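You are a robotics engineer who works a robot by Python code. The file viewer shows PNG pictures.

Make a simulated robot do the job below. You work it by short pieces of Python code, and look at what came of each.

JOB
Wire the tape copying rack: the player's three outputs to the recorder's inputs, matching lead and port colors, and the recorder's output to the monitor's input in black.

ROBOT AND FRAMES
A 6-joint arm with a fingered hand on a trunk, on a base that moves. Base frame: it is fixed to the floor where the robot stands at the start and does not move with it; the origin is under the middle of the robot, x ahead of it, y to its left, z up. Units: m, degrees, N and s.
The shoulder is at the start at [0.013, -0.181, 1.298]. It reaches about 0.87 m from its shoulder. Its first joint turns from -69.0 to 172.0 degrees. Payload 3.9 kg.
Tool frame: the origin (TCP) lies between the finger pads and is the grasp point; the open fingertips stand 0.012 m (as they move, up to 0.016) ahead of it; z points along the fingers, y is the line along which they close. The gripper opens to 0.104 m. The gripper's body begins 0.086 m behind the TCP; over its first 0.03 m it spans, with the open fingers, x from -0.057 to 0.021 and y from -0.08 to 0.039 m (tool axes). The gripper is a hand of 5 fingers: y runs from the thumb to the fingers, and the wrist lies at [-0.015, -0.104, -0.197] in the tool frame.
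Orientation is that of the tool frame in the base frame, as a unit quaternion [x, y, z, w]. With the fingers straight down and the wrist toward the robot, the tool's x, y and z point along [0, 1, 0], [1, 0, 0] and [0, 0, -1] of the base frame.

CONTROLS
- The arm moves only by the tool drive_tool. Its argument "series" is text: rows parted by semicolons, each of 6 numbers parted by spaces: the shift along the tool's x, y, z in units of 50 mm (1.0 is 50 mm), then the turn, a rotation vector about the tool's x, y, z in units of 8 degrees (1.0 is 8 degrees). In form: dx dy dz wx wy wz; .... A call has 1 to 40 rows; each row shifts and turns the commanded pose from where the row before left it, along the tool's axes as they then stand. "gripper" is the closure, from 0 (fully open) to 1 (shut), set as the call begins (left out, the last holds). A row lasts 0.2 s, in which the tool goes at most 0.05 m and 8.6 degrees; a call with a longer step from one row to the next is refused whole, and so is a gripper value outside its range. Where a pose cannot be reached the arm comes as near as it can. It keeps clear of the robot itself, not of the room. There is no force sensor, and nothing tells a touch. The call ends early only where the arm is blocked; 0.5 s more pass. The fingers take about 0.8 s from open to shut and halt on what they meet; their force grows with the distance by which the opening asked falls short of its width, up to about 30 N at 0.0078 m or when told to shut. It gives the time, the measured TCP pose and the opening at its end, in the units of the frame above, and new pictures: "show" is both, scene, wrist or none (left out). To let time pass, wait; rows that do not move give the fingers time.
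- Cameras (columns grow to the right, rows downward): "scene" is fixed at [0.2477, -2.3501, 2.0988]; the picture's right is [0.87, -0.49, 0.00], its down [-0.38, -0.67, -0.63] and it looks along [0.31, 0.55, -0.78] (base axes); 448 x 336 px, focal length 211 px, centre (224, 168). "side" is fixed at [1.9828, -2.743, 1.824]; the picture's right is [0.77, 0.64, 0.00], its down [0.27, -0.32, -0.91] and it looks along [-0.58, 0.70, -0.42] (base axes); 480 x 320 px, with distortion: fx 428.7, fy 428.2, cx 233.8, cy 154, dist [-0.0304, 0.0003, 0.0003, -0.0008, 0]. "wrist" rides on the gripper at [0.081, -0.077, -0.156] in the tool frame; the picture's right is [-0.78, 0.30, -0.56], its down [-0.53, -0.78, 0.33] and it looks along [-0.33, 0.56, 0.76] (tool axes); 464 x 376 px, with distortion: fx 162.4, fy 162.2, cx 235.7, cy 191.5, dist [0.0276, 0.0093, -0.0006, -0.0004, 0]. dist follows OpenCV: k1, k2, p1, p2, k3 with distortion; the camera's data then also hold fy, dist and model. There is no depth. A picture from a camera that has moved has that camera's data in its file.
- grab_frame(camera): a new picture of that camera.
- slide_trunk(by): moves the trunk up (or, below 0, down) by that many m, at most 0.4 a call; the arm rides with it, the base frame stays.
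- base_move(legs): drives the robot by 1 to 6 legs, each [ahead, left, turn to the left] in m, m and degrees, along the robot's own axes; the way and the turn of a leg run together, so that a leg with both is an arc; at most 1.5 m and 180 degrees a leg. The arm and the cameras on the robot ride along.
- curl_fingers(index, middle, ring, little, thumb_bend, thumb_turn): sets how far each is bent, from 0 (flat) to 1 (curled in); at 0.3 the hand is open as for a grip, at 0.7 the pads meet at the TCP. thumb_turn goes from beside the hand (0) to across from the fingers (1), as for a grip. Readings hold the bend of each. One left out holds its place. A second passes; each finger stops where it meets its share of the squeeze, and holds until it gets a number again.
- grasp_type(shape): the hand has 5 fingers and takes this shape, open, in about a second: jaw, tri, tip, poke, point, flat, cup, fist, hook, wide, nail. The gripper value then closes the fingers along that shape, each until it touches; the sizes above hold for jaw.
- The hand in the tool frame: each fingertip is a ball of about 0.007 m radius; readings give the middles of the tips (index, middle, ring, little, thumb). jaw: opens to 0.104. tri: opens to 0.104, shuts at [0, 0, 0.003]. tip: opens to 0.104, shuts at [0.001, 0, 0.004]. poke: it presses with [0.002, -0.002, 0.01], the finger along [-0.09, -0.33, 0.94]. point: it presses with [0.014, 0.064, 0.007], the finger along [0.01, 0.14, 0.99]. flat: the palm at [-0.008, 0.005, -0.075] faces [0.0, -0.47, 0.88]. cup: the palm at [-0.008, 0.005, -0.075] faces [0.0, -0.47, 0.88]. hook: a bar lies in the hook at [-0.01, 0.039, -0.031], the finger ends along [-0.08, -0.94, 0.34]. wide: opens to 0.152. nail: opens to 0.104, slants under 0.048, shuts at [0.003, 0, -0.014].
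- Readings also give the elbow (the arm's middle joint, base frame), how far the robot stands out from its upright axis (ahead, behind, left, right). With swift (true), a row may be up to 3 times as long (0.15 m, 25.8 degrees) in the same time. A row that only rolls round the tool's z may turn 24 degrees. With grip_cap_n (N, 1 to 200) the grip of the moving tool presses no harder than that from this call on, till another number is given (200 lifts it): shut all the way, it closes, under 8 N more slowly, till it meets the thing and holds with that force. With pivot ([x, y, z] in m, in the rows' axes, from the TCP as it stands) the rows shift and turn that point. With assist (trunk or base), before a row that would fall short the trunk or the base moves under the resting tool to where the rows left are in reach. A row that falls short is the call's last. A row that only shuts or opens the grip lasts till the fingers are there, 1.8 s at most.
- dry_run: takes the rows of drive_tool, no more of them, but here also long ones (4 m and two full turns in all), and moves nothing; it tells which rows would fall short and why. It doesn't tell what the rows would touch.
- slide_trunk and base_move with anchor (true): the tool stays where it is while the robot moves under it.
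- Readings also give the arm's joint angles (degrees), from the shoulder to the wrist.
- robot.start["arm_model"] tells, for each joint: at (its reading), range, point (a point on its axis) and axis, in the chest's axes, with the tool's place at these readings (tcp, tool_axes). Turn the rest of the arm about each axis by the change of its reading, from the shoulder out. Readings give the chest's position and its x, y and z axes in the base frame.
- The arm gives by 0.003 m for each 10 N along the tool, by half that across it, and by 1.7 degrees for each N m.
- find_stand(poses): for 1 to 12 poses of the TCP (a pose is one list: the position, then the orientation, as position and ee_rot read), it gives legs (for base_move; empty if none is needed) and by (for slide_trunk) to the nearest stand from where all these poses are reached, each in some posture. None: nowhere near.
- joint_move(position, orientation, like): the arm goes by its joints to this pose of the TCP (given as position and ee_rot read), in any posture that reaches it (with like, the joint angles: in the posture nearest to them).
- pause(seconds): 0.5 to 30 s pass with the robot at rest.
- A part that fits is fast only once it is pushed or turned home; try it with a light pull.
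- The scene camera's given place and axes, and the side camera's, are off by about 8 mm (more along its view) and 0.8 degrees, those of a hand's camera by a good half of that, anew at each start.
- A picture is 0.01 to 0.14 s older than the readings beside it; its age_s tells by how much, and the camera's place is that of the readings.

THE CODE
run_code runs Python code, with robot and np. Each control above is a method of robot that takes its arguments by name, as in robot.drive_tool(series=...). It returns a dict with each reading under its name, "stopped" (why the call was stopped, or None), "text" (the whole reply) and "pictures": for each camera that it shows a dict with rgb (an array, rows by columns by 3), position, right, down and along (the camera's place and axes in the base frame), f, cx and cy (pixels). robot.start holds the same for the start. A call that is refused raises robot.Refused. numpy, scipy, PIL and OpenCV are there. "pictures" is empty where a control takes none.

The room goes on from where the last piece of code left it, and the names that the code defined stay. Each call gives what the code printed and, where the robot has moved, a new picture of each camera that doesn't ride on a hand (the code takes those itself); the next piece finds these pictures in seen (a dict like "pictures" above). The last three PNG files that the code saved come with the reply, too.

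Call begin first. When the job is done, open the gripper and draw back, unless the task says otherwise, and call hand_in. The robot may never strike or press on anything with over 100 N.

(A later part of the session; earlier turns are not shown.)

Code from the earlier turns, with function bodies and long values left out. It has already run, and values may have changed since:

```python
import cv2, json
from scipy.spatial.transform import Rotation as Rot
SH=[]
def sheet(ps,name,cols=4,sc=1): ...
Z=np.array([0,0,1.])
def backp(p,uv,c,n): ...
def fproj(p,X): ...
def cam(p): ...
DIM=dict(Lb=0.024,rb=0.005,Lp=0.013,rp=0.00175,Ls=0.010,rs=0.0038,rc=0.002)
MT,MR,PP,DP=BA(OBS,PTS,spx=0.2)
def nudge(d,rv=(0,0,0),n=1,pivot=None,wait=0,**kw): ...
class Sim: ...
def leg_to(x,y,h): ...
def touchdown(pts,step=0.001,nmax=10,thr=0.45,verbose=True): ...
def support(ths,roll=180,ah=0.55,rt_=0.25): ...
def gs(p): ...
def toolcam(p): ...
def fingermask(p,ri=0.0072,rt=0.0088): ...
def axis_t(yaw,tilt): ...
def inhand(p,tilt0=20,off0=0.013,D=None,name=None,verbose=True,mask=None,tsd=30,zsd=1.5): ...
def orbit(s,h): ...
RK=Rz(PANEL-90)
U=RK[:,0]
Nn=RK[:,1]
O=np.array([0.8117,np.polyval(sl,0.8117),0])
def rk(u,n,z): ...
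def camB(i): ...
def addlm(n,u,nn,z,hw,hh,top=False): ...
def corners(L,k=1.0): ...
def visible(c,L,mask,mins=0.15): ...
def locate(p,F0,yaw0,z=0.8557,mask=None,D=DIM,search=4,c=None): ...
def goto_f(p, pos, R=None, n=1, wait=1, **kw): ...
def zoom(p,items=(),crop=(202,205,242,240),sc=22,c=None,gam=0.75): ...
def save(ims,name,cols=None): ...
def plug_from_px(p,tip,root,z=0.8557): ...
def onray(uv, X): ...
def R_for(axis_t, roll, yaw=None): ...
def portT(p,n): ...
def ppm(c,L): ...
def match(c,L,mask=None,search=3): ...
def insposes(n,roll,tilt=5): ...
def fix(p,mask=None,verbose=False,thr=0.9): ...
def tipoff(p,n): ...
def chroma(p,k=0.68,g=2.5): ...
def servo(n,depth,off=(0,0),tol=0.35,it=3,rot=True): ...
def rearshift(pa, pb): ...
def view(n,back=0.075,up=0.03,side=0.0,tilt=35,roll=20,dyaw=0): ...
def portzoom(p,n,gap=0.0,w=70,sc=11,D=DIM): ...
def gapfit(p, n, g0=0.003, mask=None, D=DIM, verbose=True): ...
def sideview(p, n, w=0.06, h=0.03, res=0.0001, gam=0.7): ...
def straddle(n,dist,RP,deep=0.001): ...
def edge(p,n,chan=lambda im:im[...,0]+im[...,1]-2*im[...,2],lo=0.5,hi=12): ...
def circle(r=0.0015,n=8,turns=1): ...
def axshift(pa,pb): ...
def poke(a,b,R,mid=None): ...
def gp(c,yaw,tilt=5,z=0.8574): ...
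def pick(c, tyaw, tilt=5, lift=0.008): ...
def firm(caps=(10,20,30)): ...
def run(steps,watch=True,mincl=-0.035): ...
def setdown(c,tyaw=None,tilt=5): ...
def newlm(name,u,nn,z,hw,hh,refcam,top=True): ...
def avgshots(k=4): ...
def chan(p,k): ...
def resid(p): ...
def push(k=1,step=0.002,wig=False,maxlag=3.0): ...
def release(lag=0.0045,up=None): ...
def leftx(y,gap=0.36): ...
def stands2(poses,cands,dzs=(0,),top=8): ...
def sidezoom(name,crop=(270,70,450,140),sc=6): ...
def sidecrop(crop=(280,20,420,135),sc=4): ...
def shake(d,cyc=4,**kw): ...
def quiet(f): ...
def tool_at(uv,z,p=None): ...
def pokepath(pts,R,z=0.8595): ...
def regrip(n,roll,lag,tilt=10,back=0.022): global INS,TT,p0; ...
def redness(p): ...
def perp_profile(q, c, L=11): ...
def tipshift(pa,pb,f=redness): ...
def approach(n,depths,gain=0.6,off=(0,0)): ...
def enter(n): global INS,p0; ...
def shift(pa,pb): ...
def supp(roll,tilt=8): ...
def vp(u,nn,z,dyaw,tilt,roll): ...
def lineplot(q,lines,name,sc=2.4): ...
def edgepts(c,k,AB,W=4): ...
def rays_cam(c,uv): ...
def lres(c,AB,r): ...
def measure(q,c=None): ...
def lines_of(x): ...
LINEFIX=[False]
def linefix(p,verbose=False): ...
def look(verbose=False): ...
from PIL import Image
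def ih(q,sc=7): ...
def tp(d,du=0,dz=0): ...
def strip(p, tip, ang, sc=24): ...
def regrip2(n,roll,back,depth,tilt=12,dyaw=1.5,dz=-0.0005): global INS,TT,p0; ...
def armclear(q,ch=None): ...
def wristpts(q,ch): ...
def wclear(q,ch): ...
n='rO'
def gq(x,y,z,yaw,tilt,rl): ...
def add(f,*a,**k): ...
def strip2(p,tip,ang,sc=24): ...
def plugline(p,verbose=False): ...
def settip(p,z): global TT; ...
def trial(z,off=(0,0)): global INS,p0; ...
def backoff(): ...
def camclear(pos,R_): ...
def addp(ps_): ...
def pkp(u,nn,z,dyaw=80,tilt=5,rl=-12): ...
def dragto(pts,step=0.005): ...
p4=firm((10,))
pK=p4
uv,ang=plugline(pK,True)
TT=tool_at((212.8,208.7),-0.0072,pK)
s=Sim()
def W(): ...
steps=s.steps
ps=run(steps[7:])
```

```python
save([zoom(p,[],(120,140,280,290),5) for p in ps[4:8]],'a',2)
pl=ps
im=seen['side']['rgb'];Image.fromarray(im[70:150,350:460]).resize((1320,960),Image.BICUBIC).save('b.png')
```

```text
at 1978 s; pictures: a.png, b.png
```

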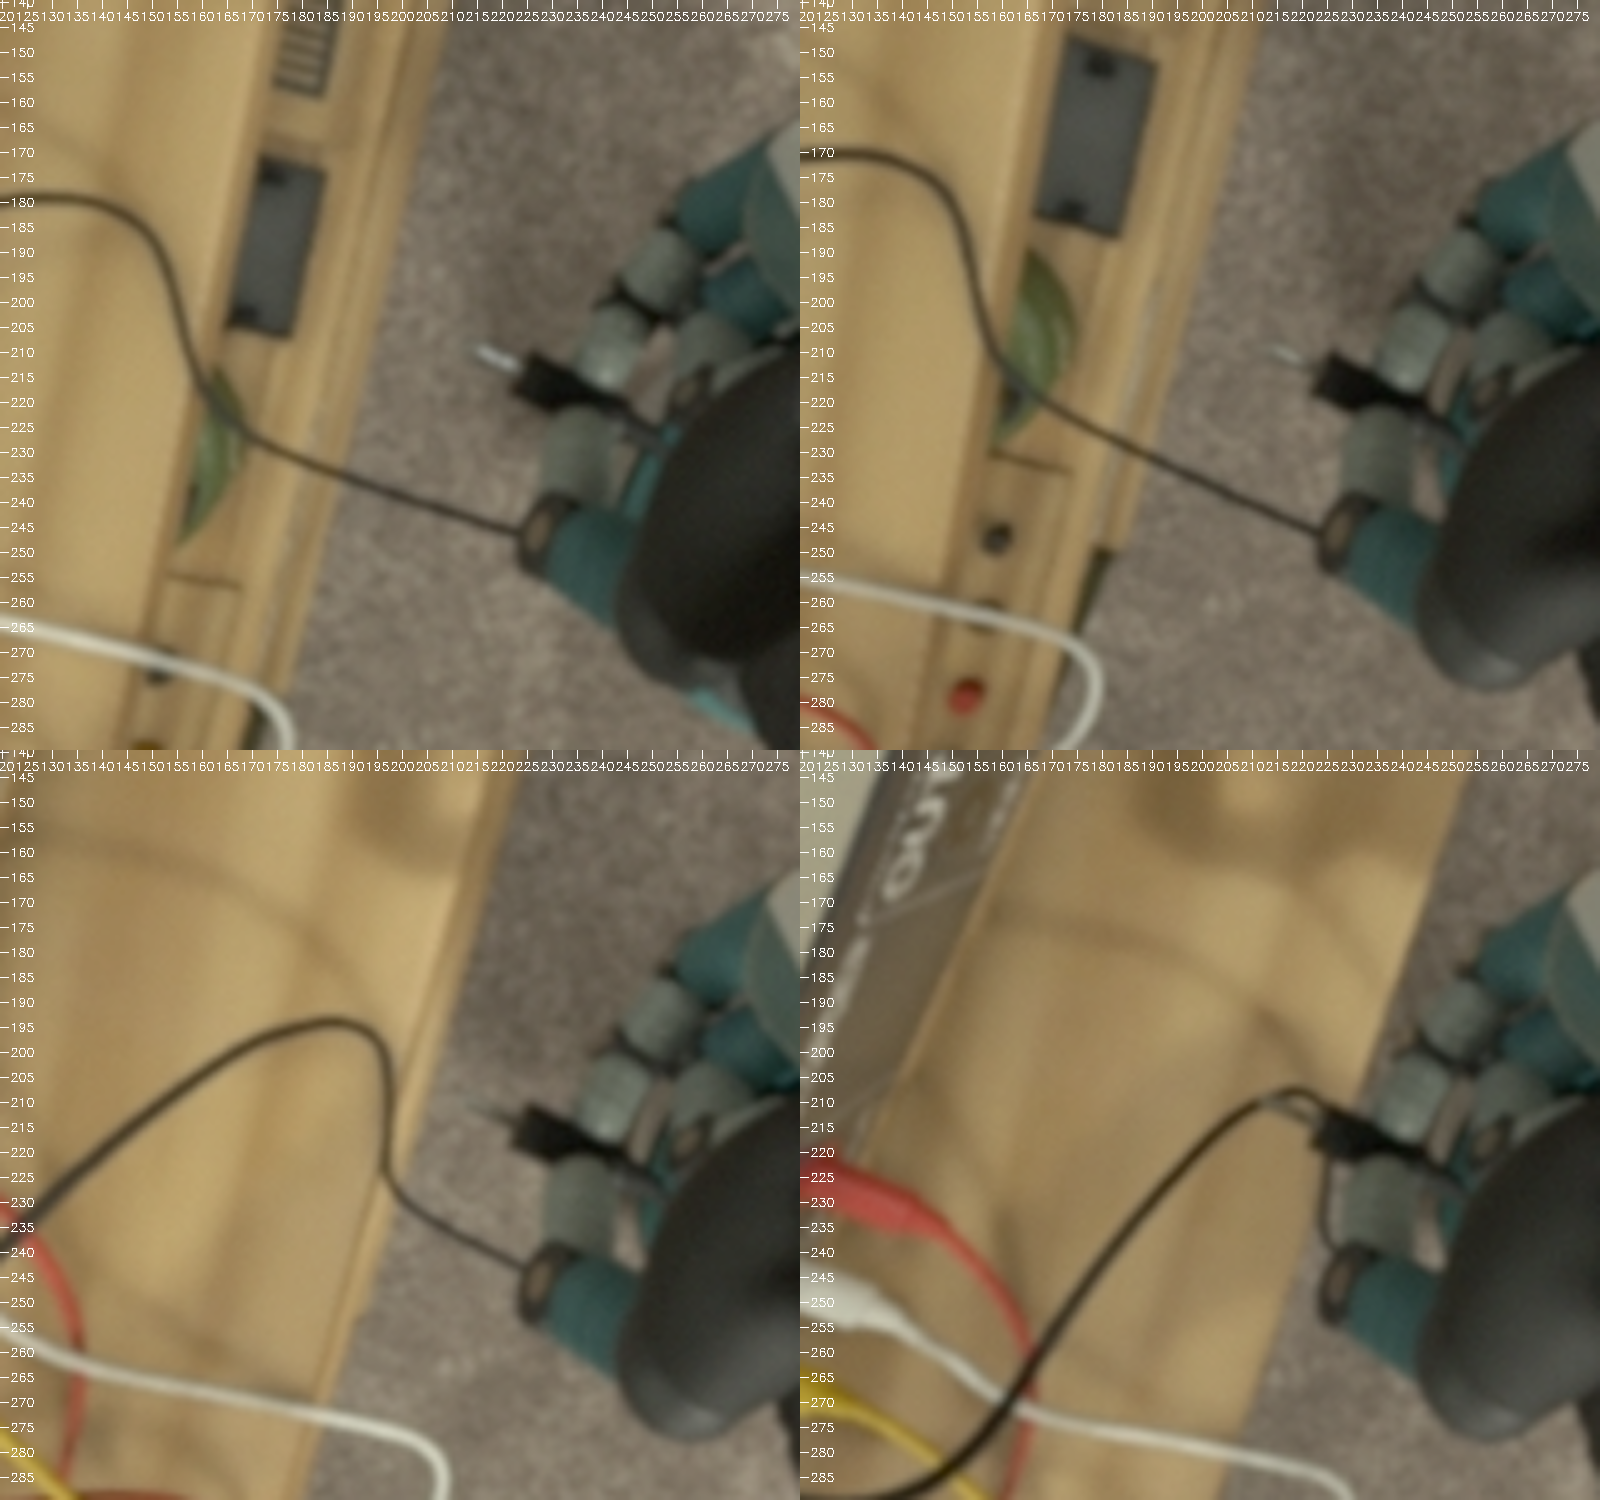

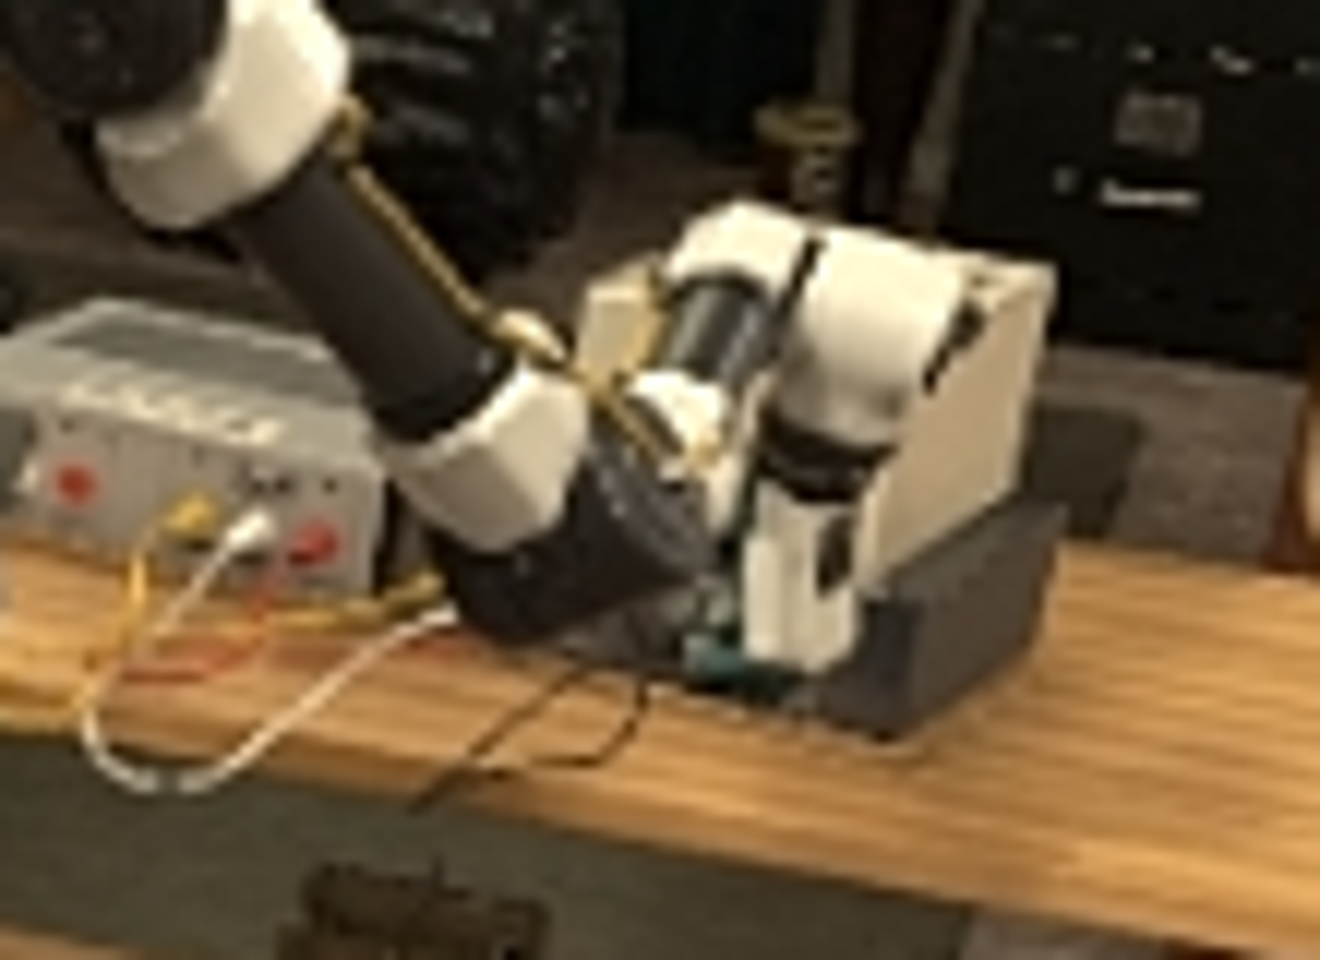

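```python
for p,uv in [(pl[4],(152,190)),(pl[5],(153,185)),(pl[6],(197,205))]:
    X=backp(cam(p),np.array([uv],float),np.array([0,0,0.852]),Z)[0];print(np.round((X-O)@RK,3))
def axis_from(uv,ang,z,pitch):
    T=tool_at(tuple(uv),z);d=np.array([np.cos(np.radians(ang)),np.sin(np.radians(ang))])
    L=0.035
    for k in range(4):
        Rr=tool_at(tuple(np.array(uv)+35*d),z-L*np.sin(np.radians(pitch)));L=np.linalg.norm(T-Rr)
    a=(T-Rr)/L;return T,a
for uv,ang in [((212.8,208.7),25),((212.3,209.8),22.4),((212.0,210.4),21)]:
    T,a=axis_from(uv,ang,-0.0072,11);print(np.round(T*1e3,1),np.round(np.degrees([np.arcsin(a[1]),np.arctan2(a[2],a[0])]),1))
TT,a_=axis_from((212.3,209.9),22.3,-0.0072,11)
RI=R_for(a_,54)
save([zoom(p,[(TT-a_*DIM['Lp'],a_)],(203,198,263,238),12) for p in pl[4:8]],'a',2)
s=Sim()
s.arm(*tp(-0.07,0.004,0.028));W()
s.base(0.97,-0.70,104,True);W()
s.arm(*tp(-0.052,0.002,0.012));W()
s.base(0.97,-0.667,104,True);W()
steps=list(s.steps)
s.arm(*tp(-0.02));W()
s.arm(*tp(0.0));W()
s.arm(*tp(0.015));W()
print(camclear(*tp(0.014)) if 1 else '')
```

```text
[ 0.427 -0.111  0.852]
[ 0.425 -0.118  0.852]
[ 0.422 -0.123  0.852]
[32.4 -2.4 -7.2] [-1.9 11. ]
[32.4 -3.8 -7.2] [-4.6 11. ]
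[32.4 -4.6 -7.2] [-6.  11.1]
arm m 25 cl 0.03 [ 24  37  70  49 -90 108] tcp [ 1.275 -0.187  0.915] base [  0.969  -0.782 104.6  ] gap 0.523 ahead/right [0.5  0.45]
    wclear [0.174, 0.114]
anch m 26 cl 0.03 [  1  48  95  61 -83 122] tcp [ 1.275 -0.187  0.915] base [  0.97  -0.7  104.  ] gap 0.442 ahead/right [0.42 0.42]
    wclear [0.167, 0.114]
arm m 30 cl 0.014 [  7  43  88  57 -85 117] tcp [ 1.275 -0.168  0.899] base [  0.97  -0.7  104.  ] gap 0.442 ahead/right [0.44 0.42]
    wclear [0.147, 0.093]
anch m 31 cl 0.014 [ -3  48  96  61 -80 122] tcp [ 1.275 -0.168  0.899] base [  0.97   -0.667 104.   ] gap 0.409 ahead/right [0.41 0.42]
    wclear [0.144, 0.093]
arm m 31 cl 0.002 [  7  42  86  55 -84 116] tcp [ 1.275 -0.136  0.887] base [  0.97   -0.667 104.   ] gap 0.409 ahead/right [0.44 0.42]
    wclear [0.121, 0.061]
arm m 30 cl 0.0 [ 12  39  80  53 -85 112] tcp [ 1.276 -0.116  0.887] base [  0.97   -0.667 104.   ] gap 0.409 ahead/right [0.46 0.43]
    wclear [0.114, 0.047]
arm m 29 cl -0.015 [ 17  37  75  51 -86 110] tcp [ 1.277 -0.101  0.887] base [  0.97   -0.667 104.   ] gap 0.409 ahead/right [0.47 0.43]
    wclear [0.11, 0.03]
0.048
at 1978 s; pictures: a.png
```

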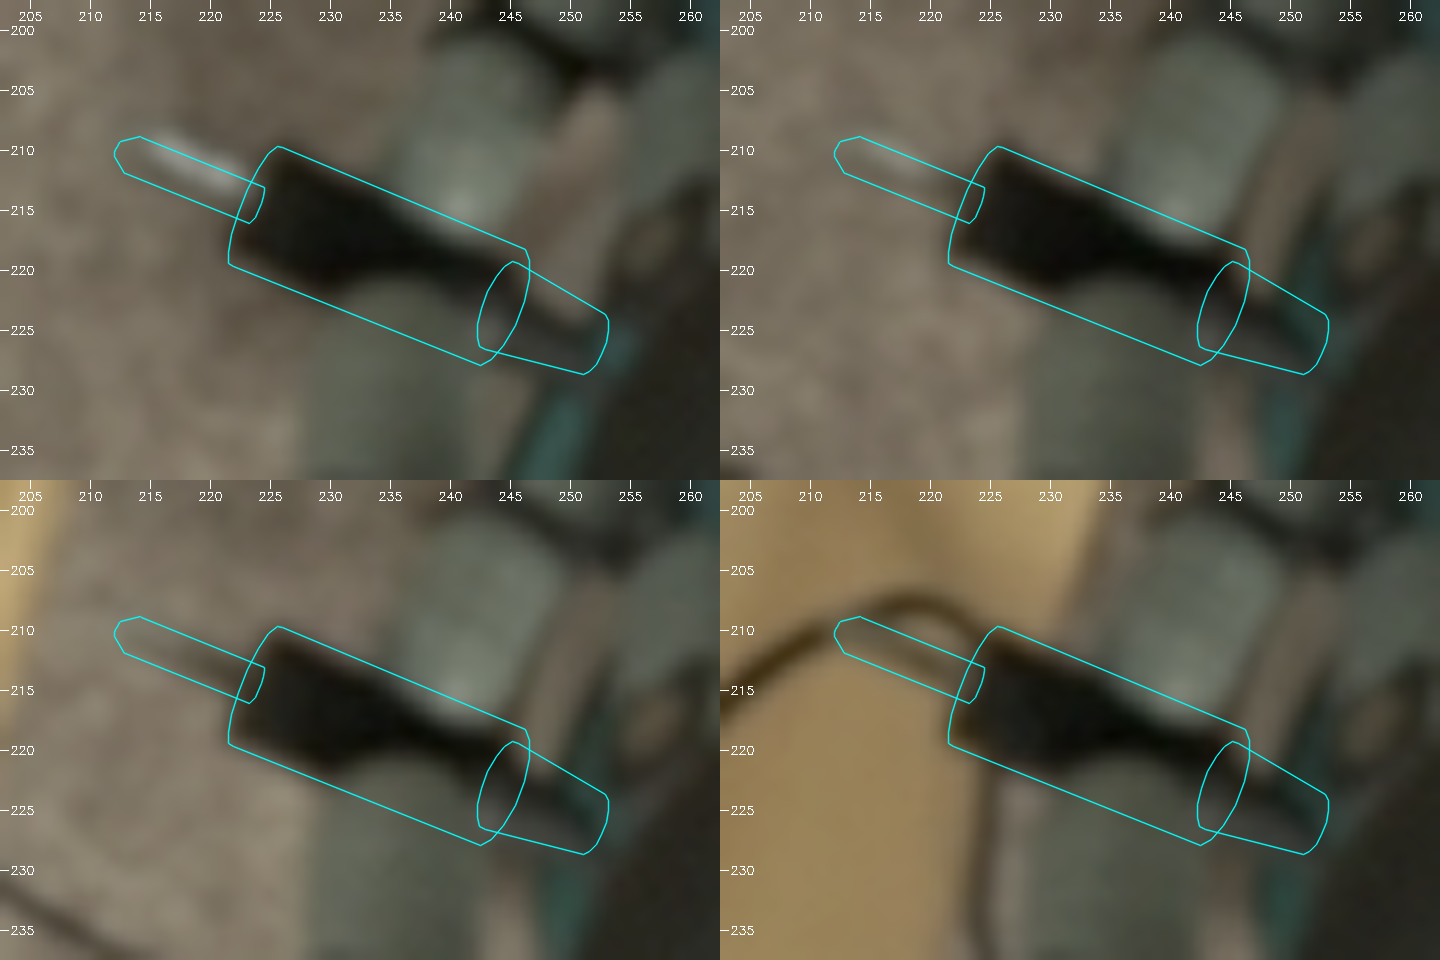

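```python
def tbl(p,u0,u1,n0,n1,res=0.0004,z=0.85,c=None):
    c=c or p.get('fix') or cam(p)
    us=np.arange(u0,u1,res);ns=np.arange(n1,n0,-res);UU,NN=np.meshgrid(us,ns)
    X=rk(0,0,z)[None]+UU.reshape(-1,1)*U+NN.reshape(-1,1)*Nn
    uv=fproj(c,X).astype('f4')
    return cv2.remap(p['rgb'],uv[:,0].reshape(UU.shape),uv[:,1].reshape(UU.shape),cv2.INTER_CUBIC)
def tblgrid(im,u0,n1,res,step=0.02):
    im=im.copy()
    for u in np.arange(np.ceil(u0/step)*step,u0+im.shape[1]*res,step):
        x=int((u-u0)/res);cv2.line(im,(x,0),(x,10),(0,255,255));cv2.putText(im,'%d'%round(u*1e3),(x-12,22),0,0.4,(0,255,255))
    for v in np.arange(np.floor(n1/step)*step,n1-im.shape[0]*res,-step):
        y=int((n1-v)/res);cv2.line(im,(0,y),(10,y),(0,255,255));cv2.putText(im,'%d'%round(v*1e3),(12,y+4),0,0.4,(0,255,255))
    return im
def enh(im,lo=60,hi=200): return np.clip((im.astype(float)-lo)/(hi-lo)*255,0,255).astype('u1')
P={p['id']:p for p in SH}
save([tblgrid(enh(tbl(P[i],0.36,0.66,-0.14,0.06,0.0004),40,190),0.36,0.06,0.0004) for i in (919,920,921,915)],'a',2)
for i in (919,920,921,915): p=P[i];print(i,np.round((p['tcp']+p['R']@TT-O)@RK,4))
```

```text
919 [ 0.4754 -0.2027  0.9369]
920 [ 0.4688 -0.1358  0.9355]
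921 [ 0.4667 -0.0865  0.9363]
915 [ 0.6609 -0.0534  0.973 ]
at 1978 s; pictures: a.png
```

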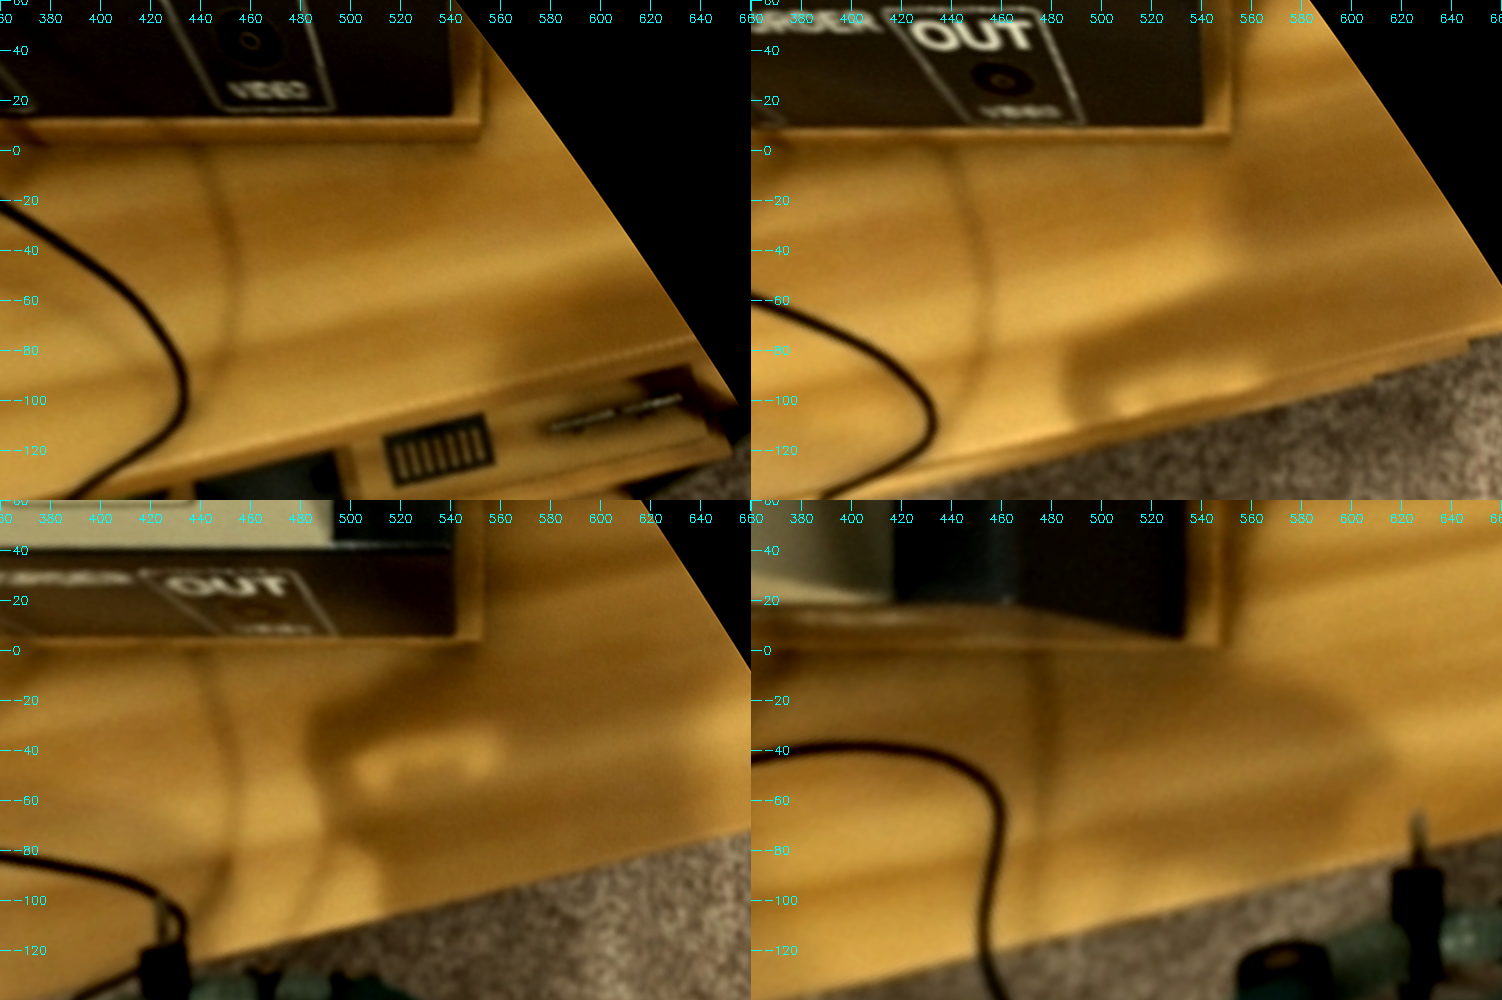

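```python
ps=run(steps)
LINEFIX[0]=True
p=look(True);print(tipoff(p,n),gs(p),plugline(p,True))
ps.append(p)
sheet([ps[1],ps[-1]],'a',cols=2,sc=1.6)
save([zoom(q,[(TT-a_*DIM['Lp'],a_)],(203,198,263,238),12) for q in (ps[0],ps[1],ps[2],ps[4])],'b',2)
```

```text
arm 1978.7 [1.2754, -0.1863, 0.9153] [0.9686, -0.7827, 104.6] gap 20.3 [ 25  36   0  71  47 -91 109]
base 1981.2 [1.2743, -0.1868, 0.9164] [0.9736, -0.6953, 103.9] gap 20.3 [  2  47   0  96  60 -84 122]
arm 1982.0 [1.2746, -0.1686, 0.8983] [0.9735, -0.6954, 103.9] gap 20.3 [  8  42   0  88  55 -86 117]
base 1983.6 [1.2764, -0.1688, 0.8992] [0.969, -0.6723, 103.8] gap 20.3 [  0  47   0  95  60 -82 122]
linefix 926 ['L1', 'L3', 'L4'] [-0.9 -0.6  1. ] [-0.   -0.09 -0.14] med 0.04
  line 926 front 0.65 (w 10.1) rear 0.30 (w 6.0) tip 0.91
[  2.3 -52.   12.1] ('gap 20.3', [0.0044, 0.0085, -0.0145], [0.0035, -0.0118, -0.0153]) (array([212.4145, 209.5267]), np.float64(24.11665489221079))
at 1984 s; pictures: scene, side, a.png, b.png
```

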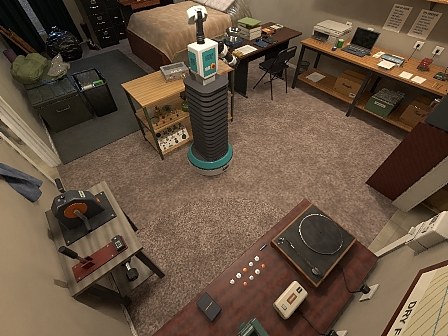

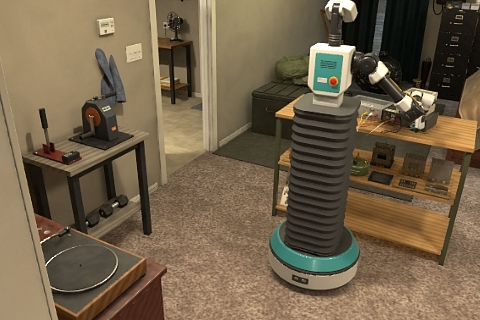

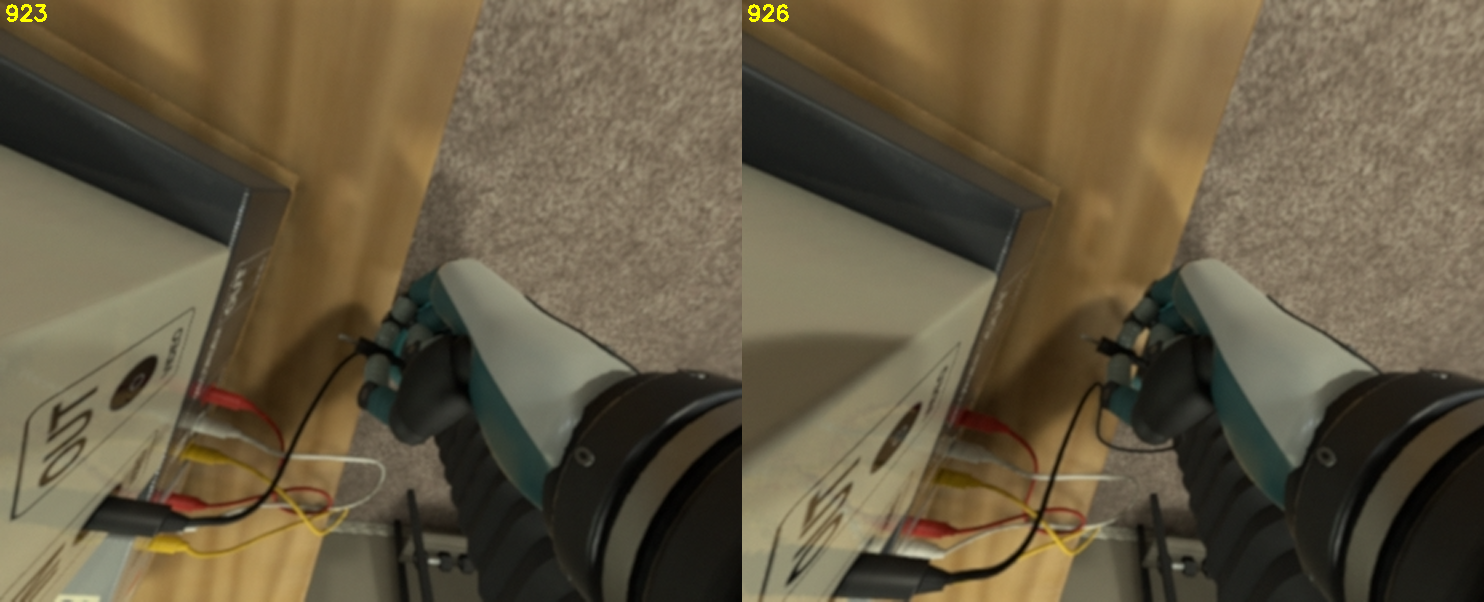

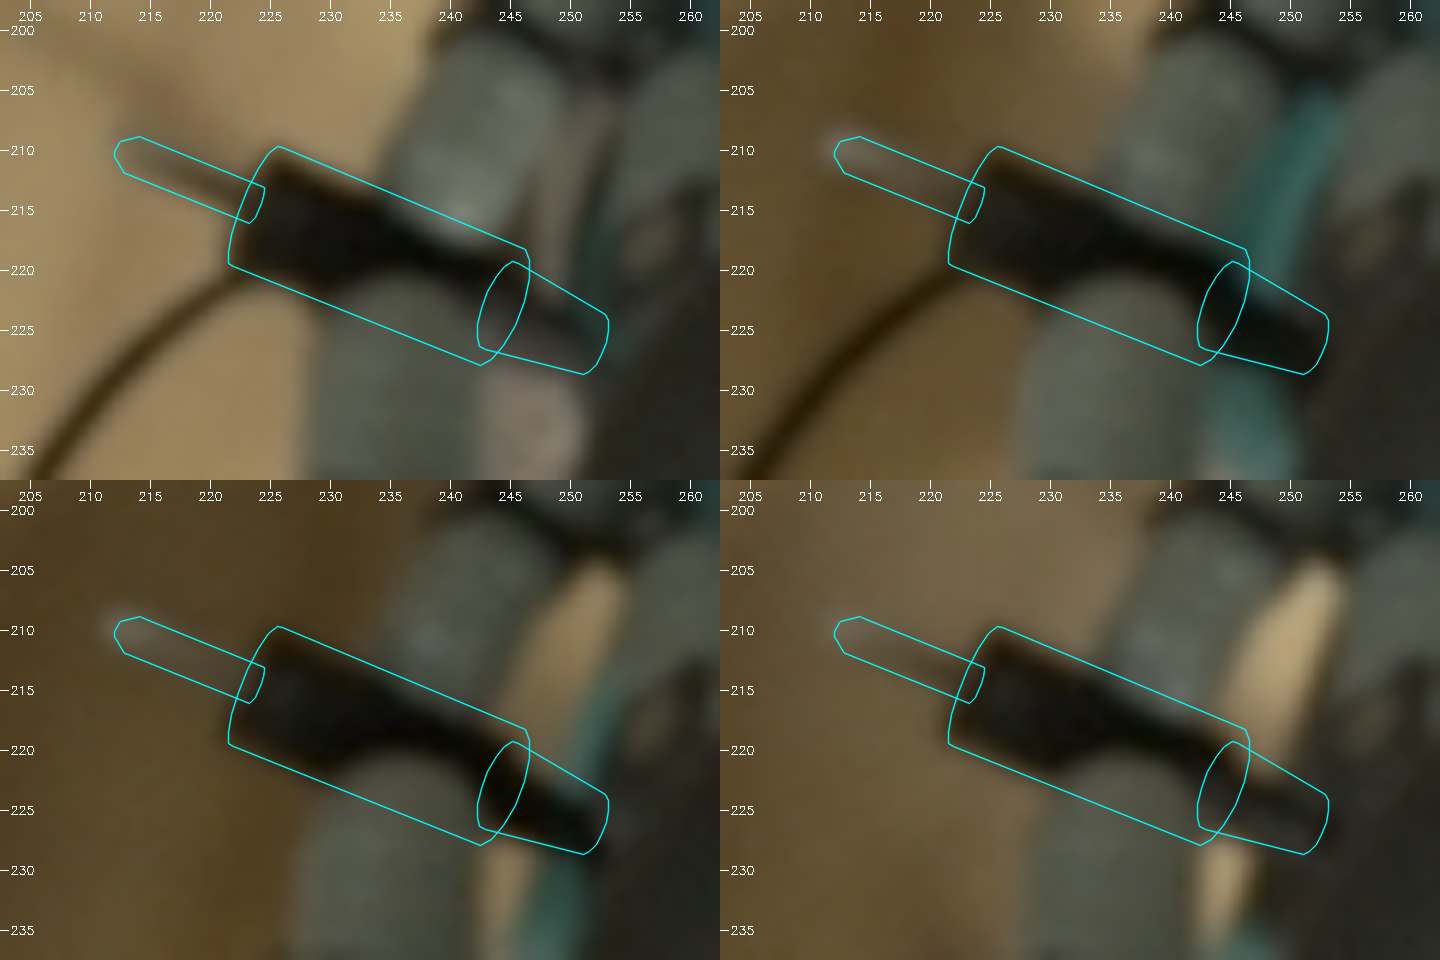

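```python
P={p['id']:p for p in SH}
ids=(906,909,911,912,913,914,915,917,919,922,924,926)
ims=[]
for i in ids:
    im=zoom(P[i],[],(220,203,256,231),13,gam=0.55);cv2.putText(im,str(i),(30,350),0,0.7,(255,255,0),2);ims.append(im)
save(ims,'a',4)
for i in ids: print(i,gs(P[i]))
print([k for k in P[926].keys()])
```

```text
906 ('gap 22.0', [0.0044, 0.0085, -0.0145], [0.0028, -0.0134, -0.015])
909 ('gap 21.5', [0.0044, 0.0085, -0.0145], [0.0016, -0.0127, -0.0165])
911 ('gap 20.1', [0.0044, 0.0085, -0.0145], [0.0018, -0.0114, -0.0161])
912 ('gap 22.0', [0.0044, 0.0085, -0.0145], [0.0028, -0.0134, -0.0155])
913 ('gap 22.0', [0.0044, 0.0085, -0.0145], [0.0028, -0.0134, -0.0155])
914 ('gap 20.3', [0.0044, 0.0085, -0.0145], [0.0035, -0.0118, -0.0153])
915 ('gap 20.3', [0.0044, 0.0085, -0.0145], [0.0035, -0.0118, -0.0153])
917 ('gap 20.3', [0.0044, 0.0085, -0.0145], [0.0035, -0.0118, -0.0153])
919 ('gap 20.3', [0.0044, 0.0085, -0.0145], [0.0035, -0.0118, -0.0153])
922 ('gap 20.3', [0.0044, 0.0085, -0.0145], [0.0035, -0.0118, -0.0153])
924 ('gap 20.3', [0.0044, 0.0085, -0.0145], [0.0035, -0.0118, -0.0153])
926 ('gap 20.3', [0.0044, 0.0085, -0.0145], [0.0035, -0.0118, -0.0153])
['position', 'right', 'down', 'along', 'f', 'cx', 'cy', 'fy', 'dist', 'model', 'age_s', 'rgb', 'tcp', 'R', 'base', 'tips', 'id', 'fix', 'ftcp', 'fR', 'nfix']
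at 1984 s; pictures: a.png
```

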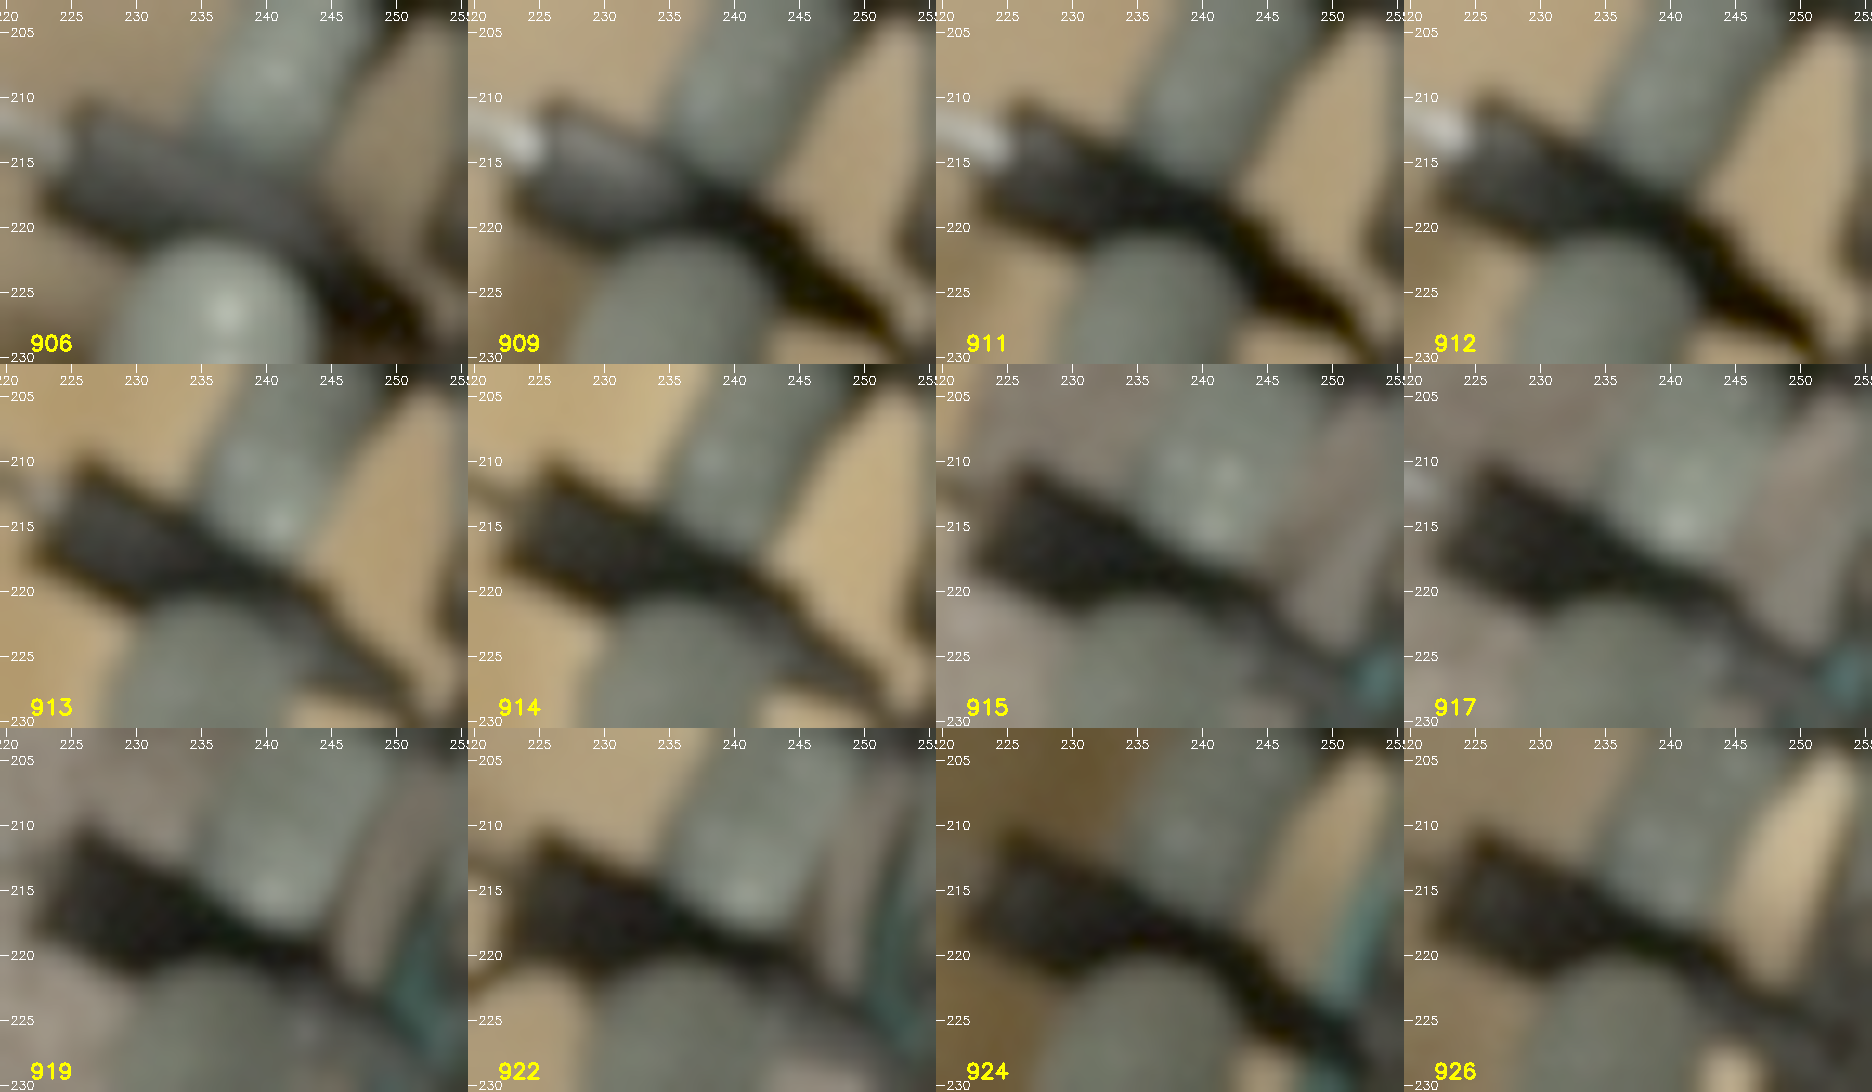

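```python
REF=np.array([211.8,209.6]);ANG=23
p=SH[-1];uv,ang=plugline(p,True);print(uv,ang)
ZT=-0.0068
TT,a_=axis_from(uv,23.2,ZT,11);RI=R_for(a_,54);print(TT,a_)
goto_f(p,PP[n]-Nn*0.014-RI@TT,RI,n=6);p=look();print(settip(p,ZT),tipoff(p,n),p['nfix'],gs(p)[0]);q1=p
e=tipoff(p,n)*1e-3
nudge(Nn*(-0.007-e[1])-0.9*(U*e[0]+Z*e[2]),n=3,wait=1);p=look();print(settip(p,ZT),tipoff(p,n),p['nfix'],gs(p)[0]);q2=p
e=tipoff(p,n)*1e-3
nudge(Nn*(-0.003-e[1])-0.8*(U*e[0]+Z*e[2]),n=2,wait=1);p=look();print(settip(p,ZT),tipoff(p,n),p['nfix'],gs(p)[0]);q3=p
print(np.round(Rot.from_matrix(RI@p['fR'].T).as_rotvec(degrees=True),2))
sheet([q3],'a',cols=1,sc=2.5)
save([zoom(q,[(TT-a_*DIM['Lp'],a_)],(198,196,258,236),12) for q in (q1,q2,q3)]+[zoom(q3,[],(198,196,258,236),12)],'b',2)
```

```text
line 926 front 0.03 (w 10.1) rear 0.40 (w 6.0) tip -0.26
[211.9    209.3645] 23.946430092612893
[ 0.0329 -0.0034 -0.0068] [ 0.9794 -0.0657  0.1908]
  line 927 front 0.05 (w 9.9) rear 0.62 (w 5.2) tip -0.38
(array([211.9487, 209.2496]), np.float64(24.451014526876005)) [ -0.4 -15.    0.5] L4 gap 20.3
  line 928 front 0.00 (w 9.7) rear 0.62 (w 5.2) tip -0.47
(array([211.9829, 209.1691]), np.float64(24.577128525803573)) [ 1.2 -7.1  0.1] L4 gap 20.3
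  line 929 front -0.17 (w 9.5) rear 0.57 (w 5.2) tip -0.74
(array([212.0878, 208.9219]), np.float64(24.89234399064351)) [-0.1 -3.4 -0.2] L4 gap 20.3
[-0.18 -0.23  0.21]
at 1989 s; pictures: scene, side, a.png, b.png
```

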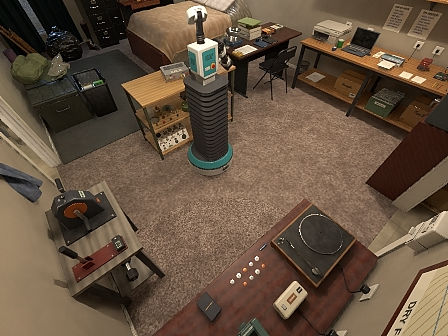

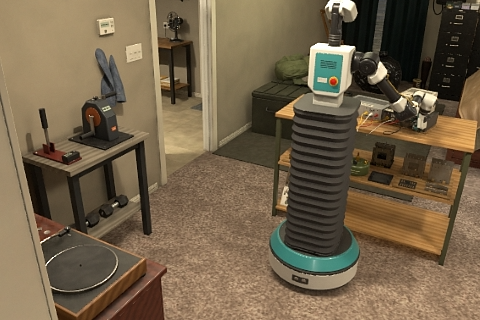

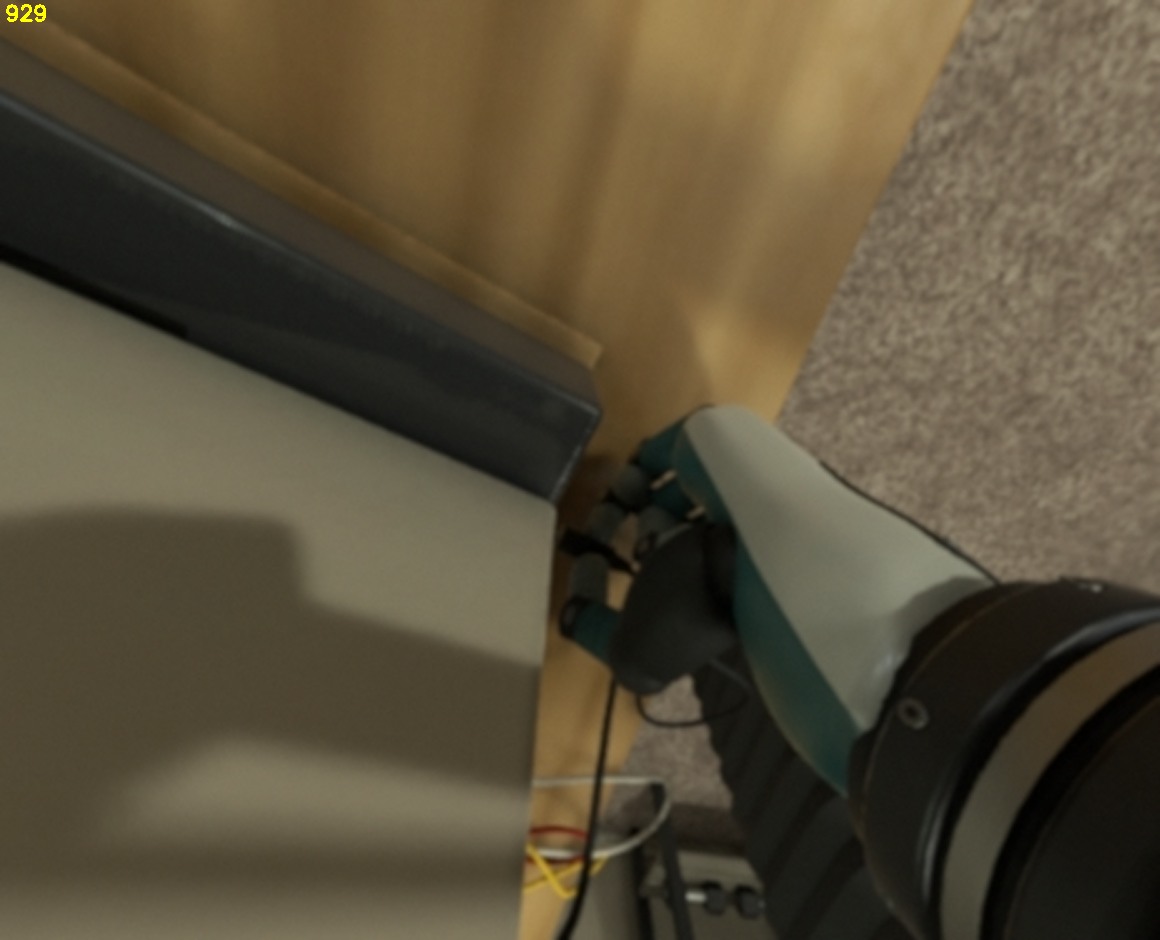

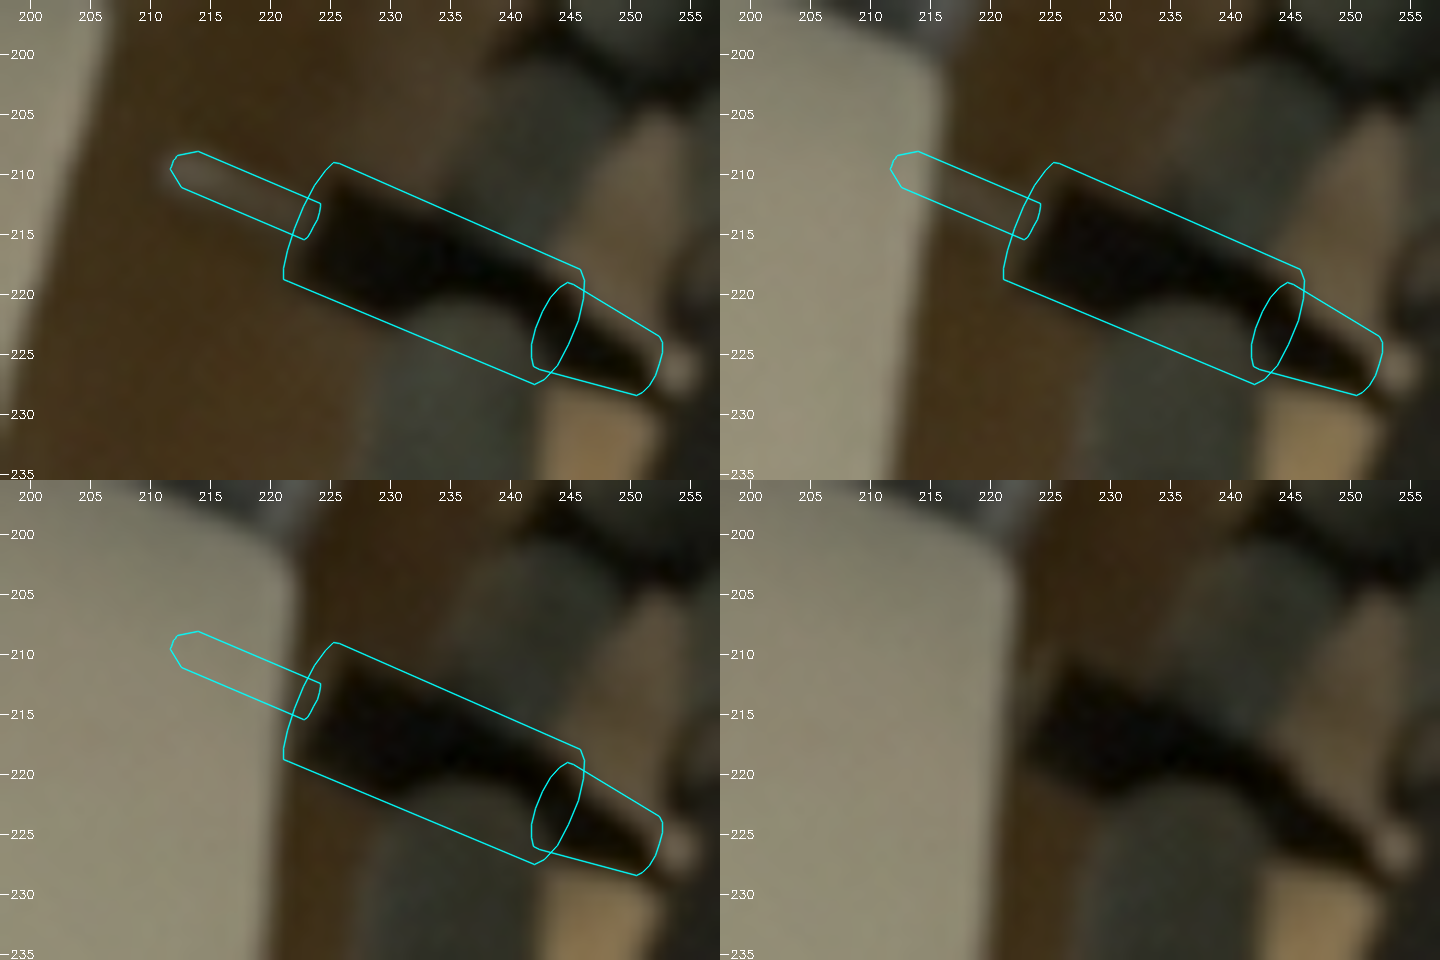

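```python
P={p['id']:p for p in SH}
def pinprof(p,x0,x1,half=5):
    c_,s_=np.cos(np.radians(ANG)),np.sin(np.radians(ANG));im=p['rgb'].astype('f4');g=im[...,2]-0.35*im[...,0]
    xs=np.arange(x0,x1,0.25);ys=np.arange(-half,half,0.1);X,Y=np.meshgrid(xs,ys)
    pr=cv2.remap(g,(REF[0]+X*c_-Y*s_).astype('f4'),(REF[1]+X*s_+Y*c_).astype('f4'),cv2.INTER_CUBIC).mean(1)
    bg=np.linspace(pr[:10].mean(),pr[-10:].mean(),len(pr));d=pr-bg;w=np.clip(d-0.3*d.max(),0,None)
    return round(float((w*ys).sum()/w.sum()),2),round(float(d.max()),1)
for i in (922,923,924,925,926,927,928):
    print(i,[pinprof(P[i],a,b) for a,b in ((-0.5,2.5),(3,6),(6.5,9.5))]);plugline(P[i],True)
save([strip2(P[i],REF,ANG) for i in (924,926,927,928,929)],'a',1)
```

```text
922 [(0.19, 7.8), (0.39, 3.9), (2.67, 4.6)]
  line 922 front 0.43 (w 10.7) rear 0.40 (w 5.4) tip 0.44
923 [(-0.21, 28.5), (-0.5, 23.8), (-0.44, 12.8)]
  line 923 front 0.13 (w 10.2) rear 0.67 (w 5.5) tip -0.29
924 [(-0.14, 23.8), (-0.22, 17.0), (-0.08, 10.5)]
  line 924 front 0.08 (w 10.1) rear 0.62 (w 5.5) tip -0.34
925 [(-0.35, 14.0), (-0.98, 6.9), (-1.07, 2.3)]
  line 925 front 0.00 (w 10.1) rear 0.40 (w 5.9) tip -0.30
926 [(-0.27, 15.1), (-1.1, 6.9), (-2.46, 1.8)]
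  line 926 front 0.03 (w 10.1) rear 0.40 (w 6.0) tip -0.26
927 [(-0.15, 21.3), (-0.44, 17.2), (-0.25, 12.1)]
  line 927 front 0.05 (w 9.9) rear 0.62 (w 5.2) tip -0.38
928 [(0.07, 3.4), (0.3, 6.5), (-0.17, 13.5)]
  line 928 front 0.00 (w 9.7) rear 0.62 (w 5.2) tip -0.47
at 1989 s; pictures: a.png
```

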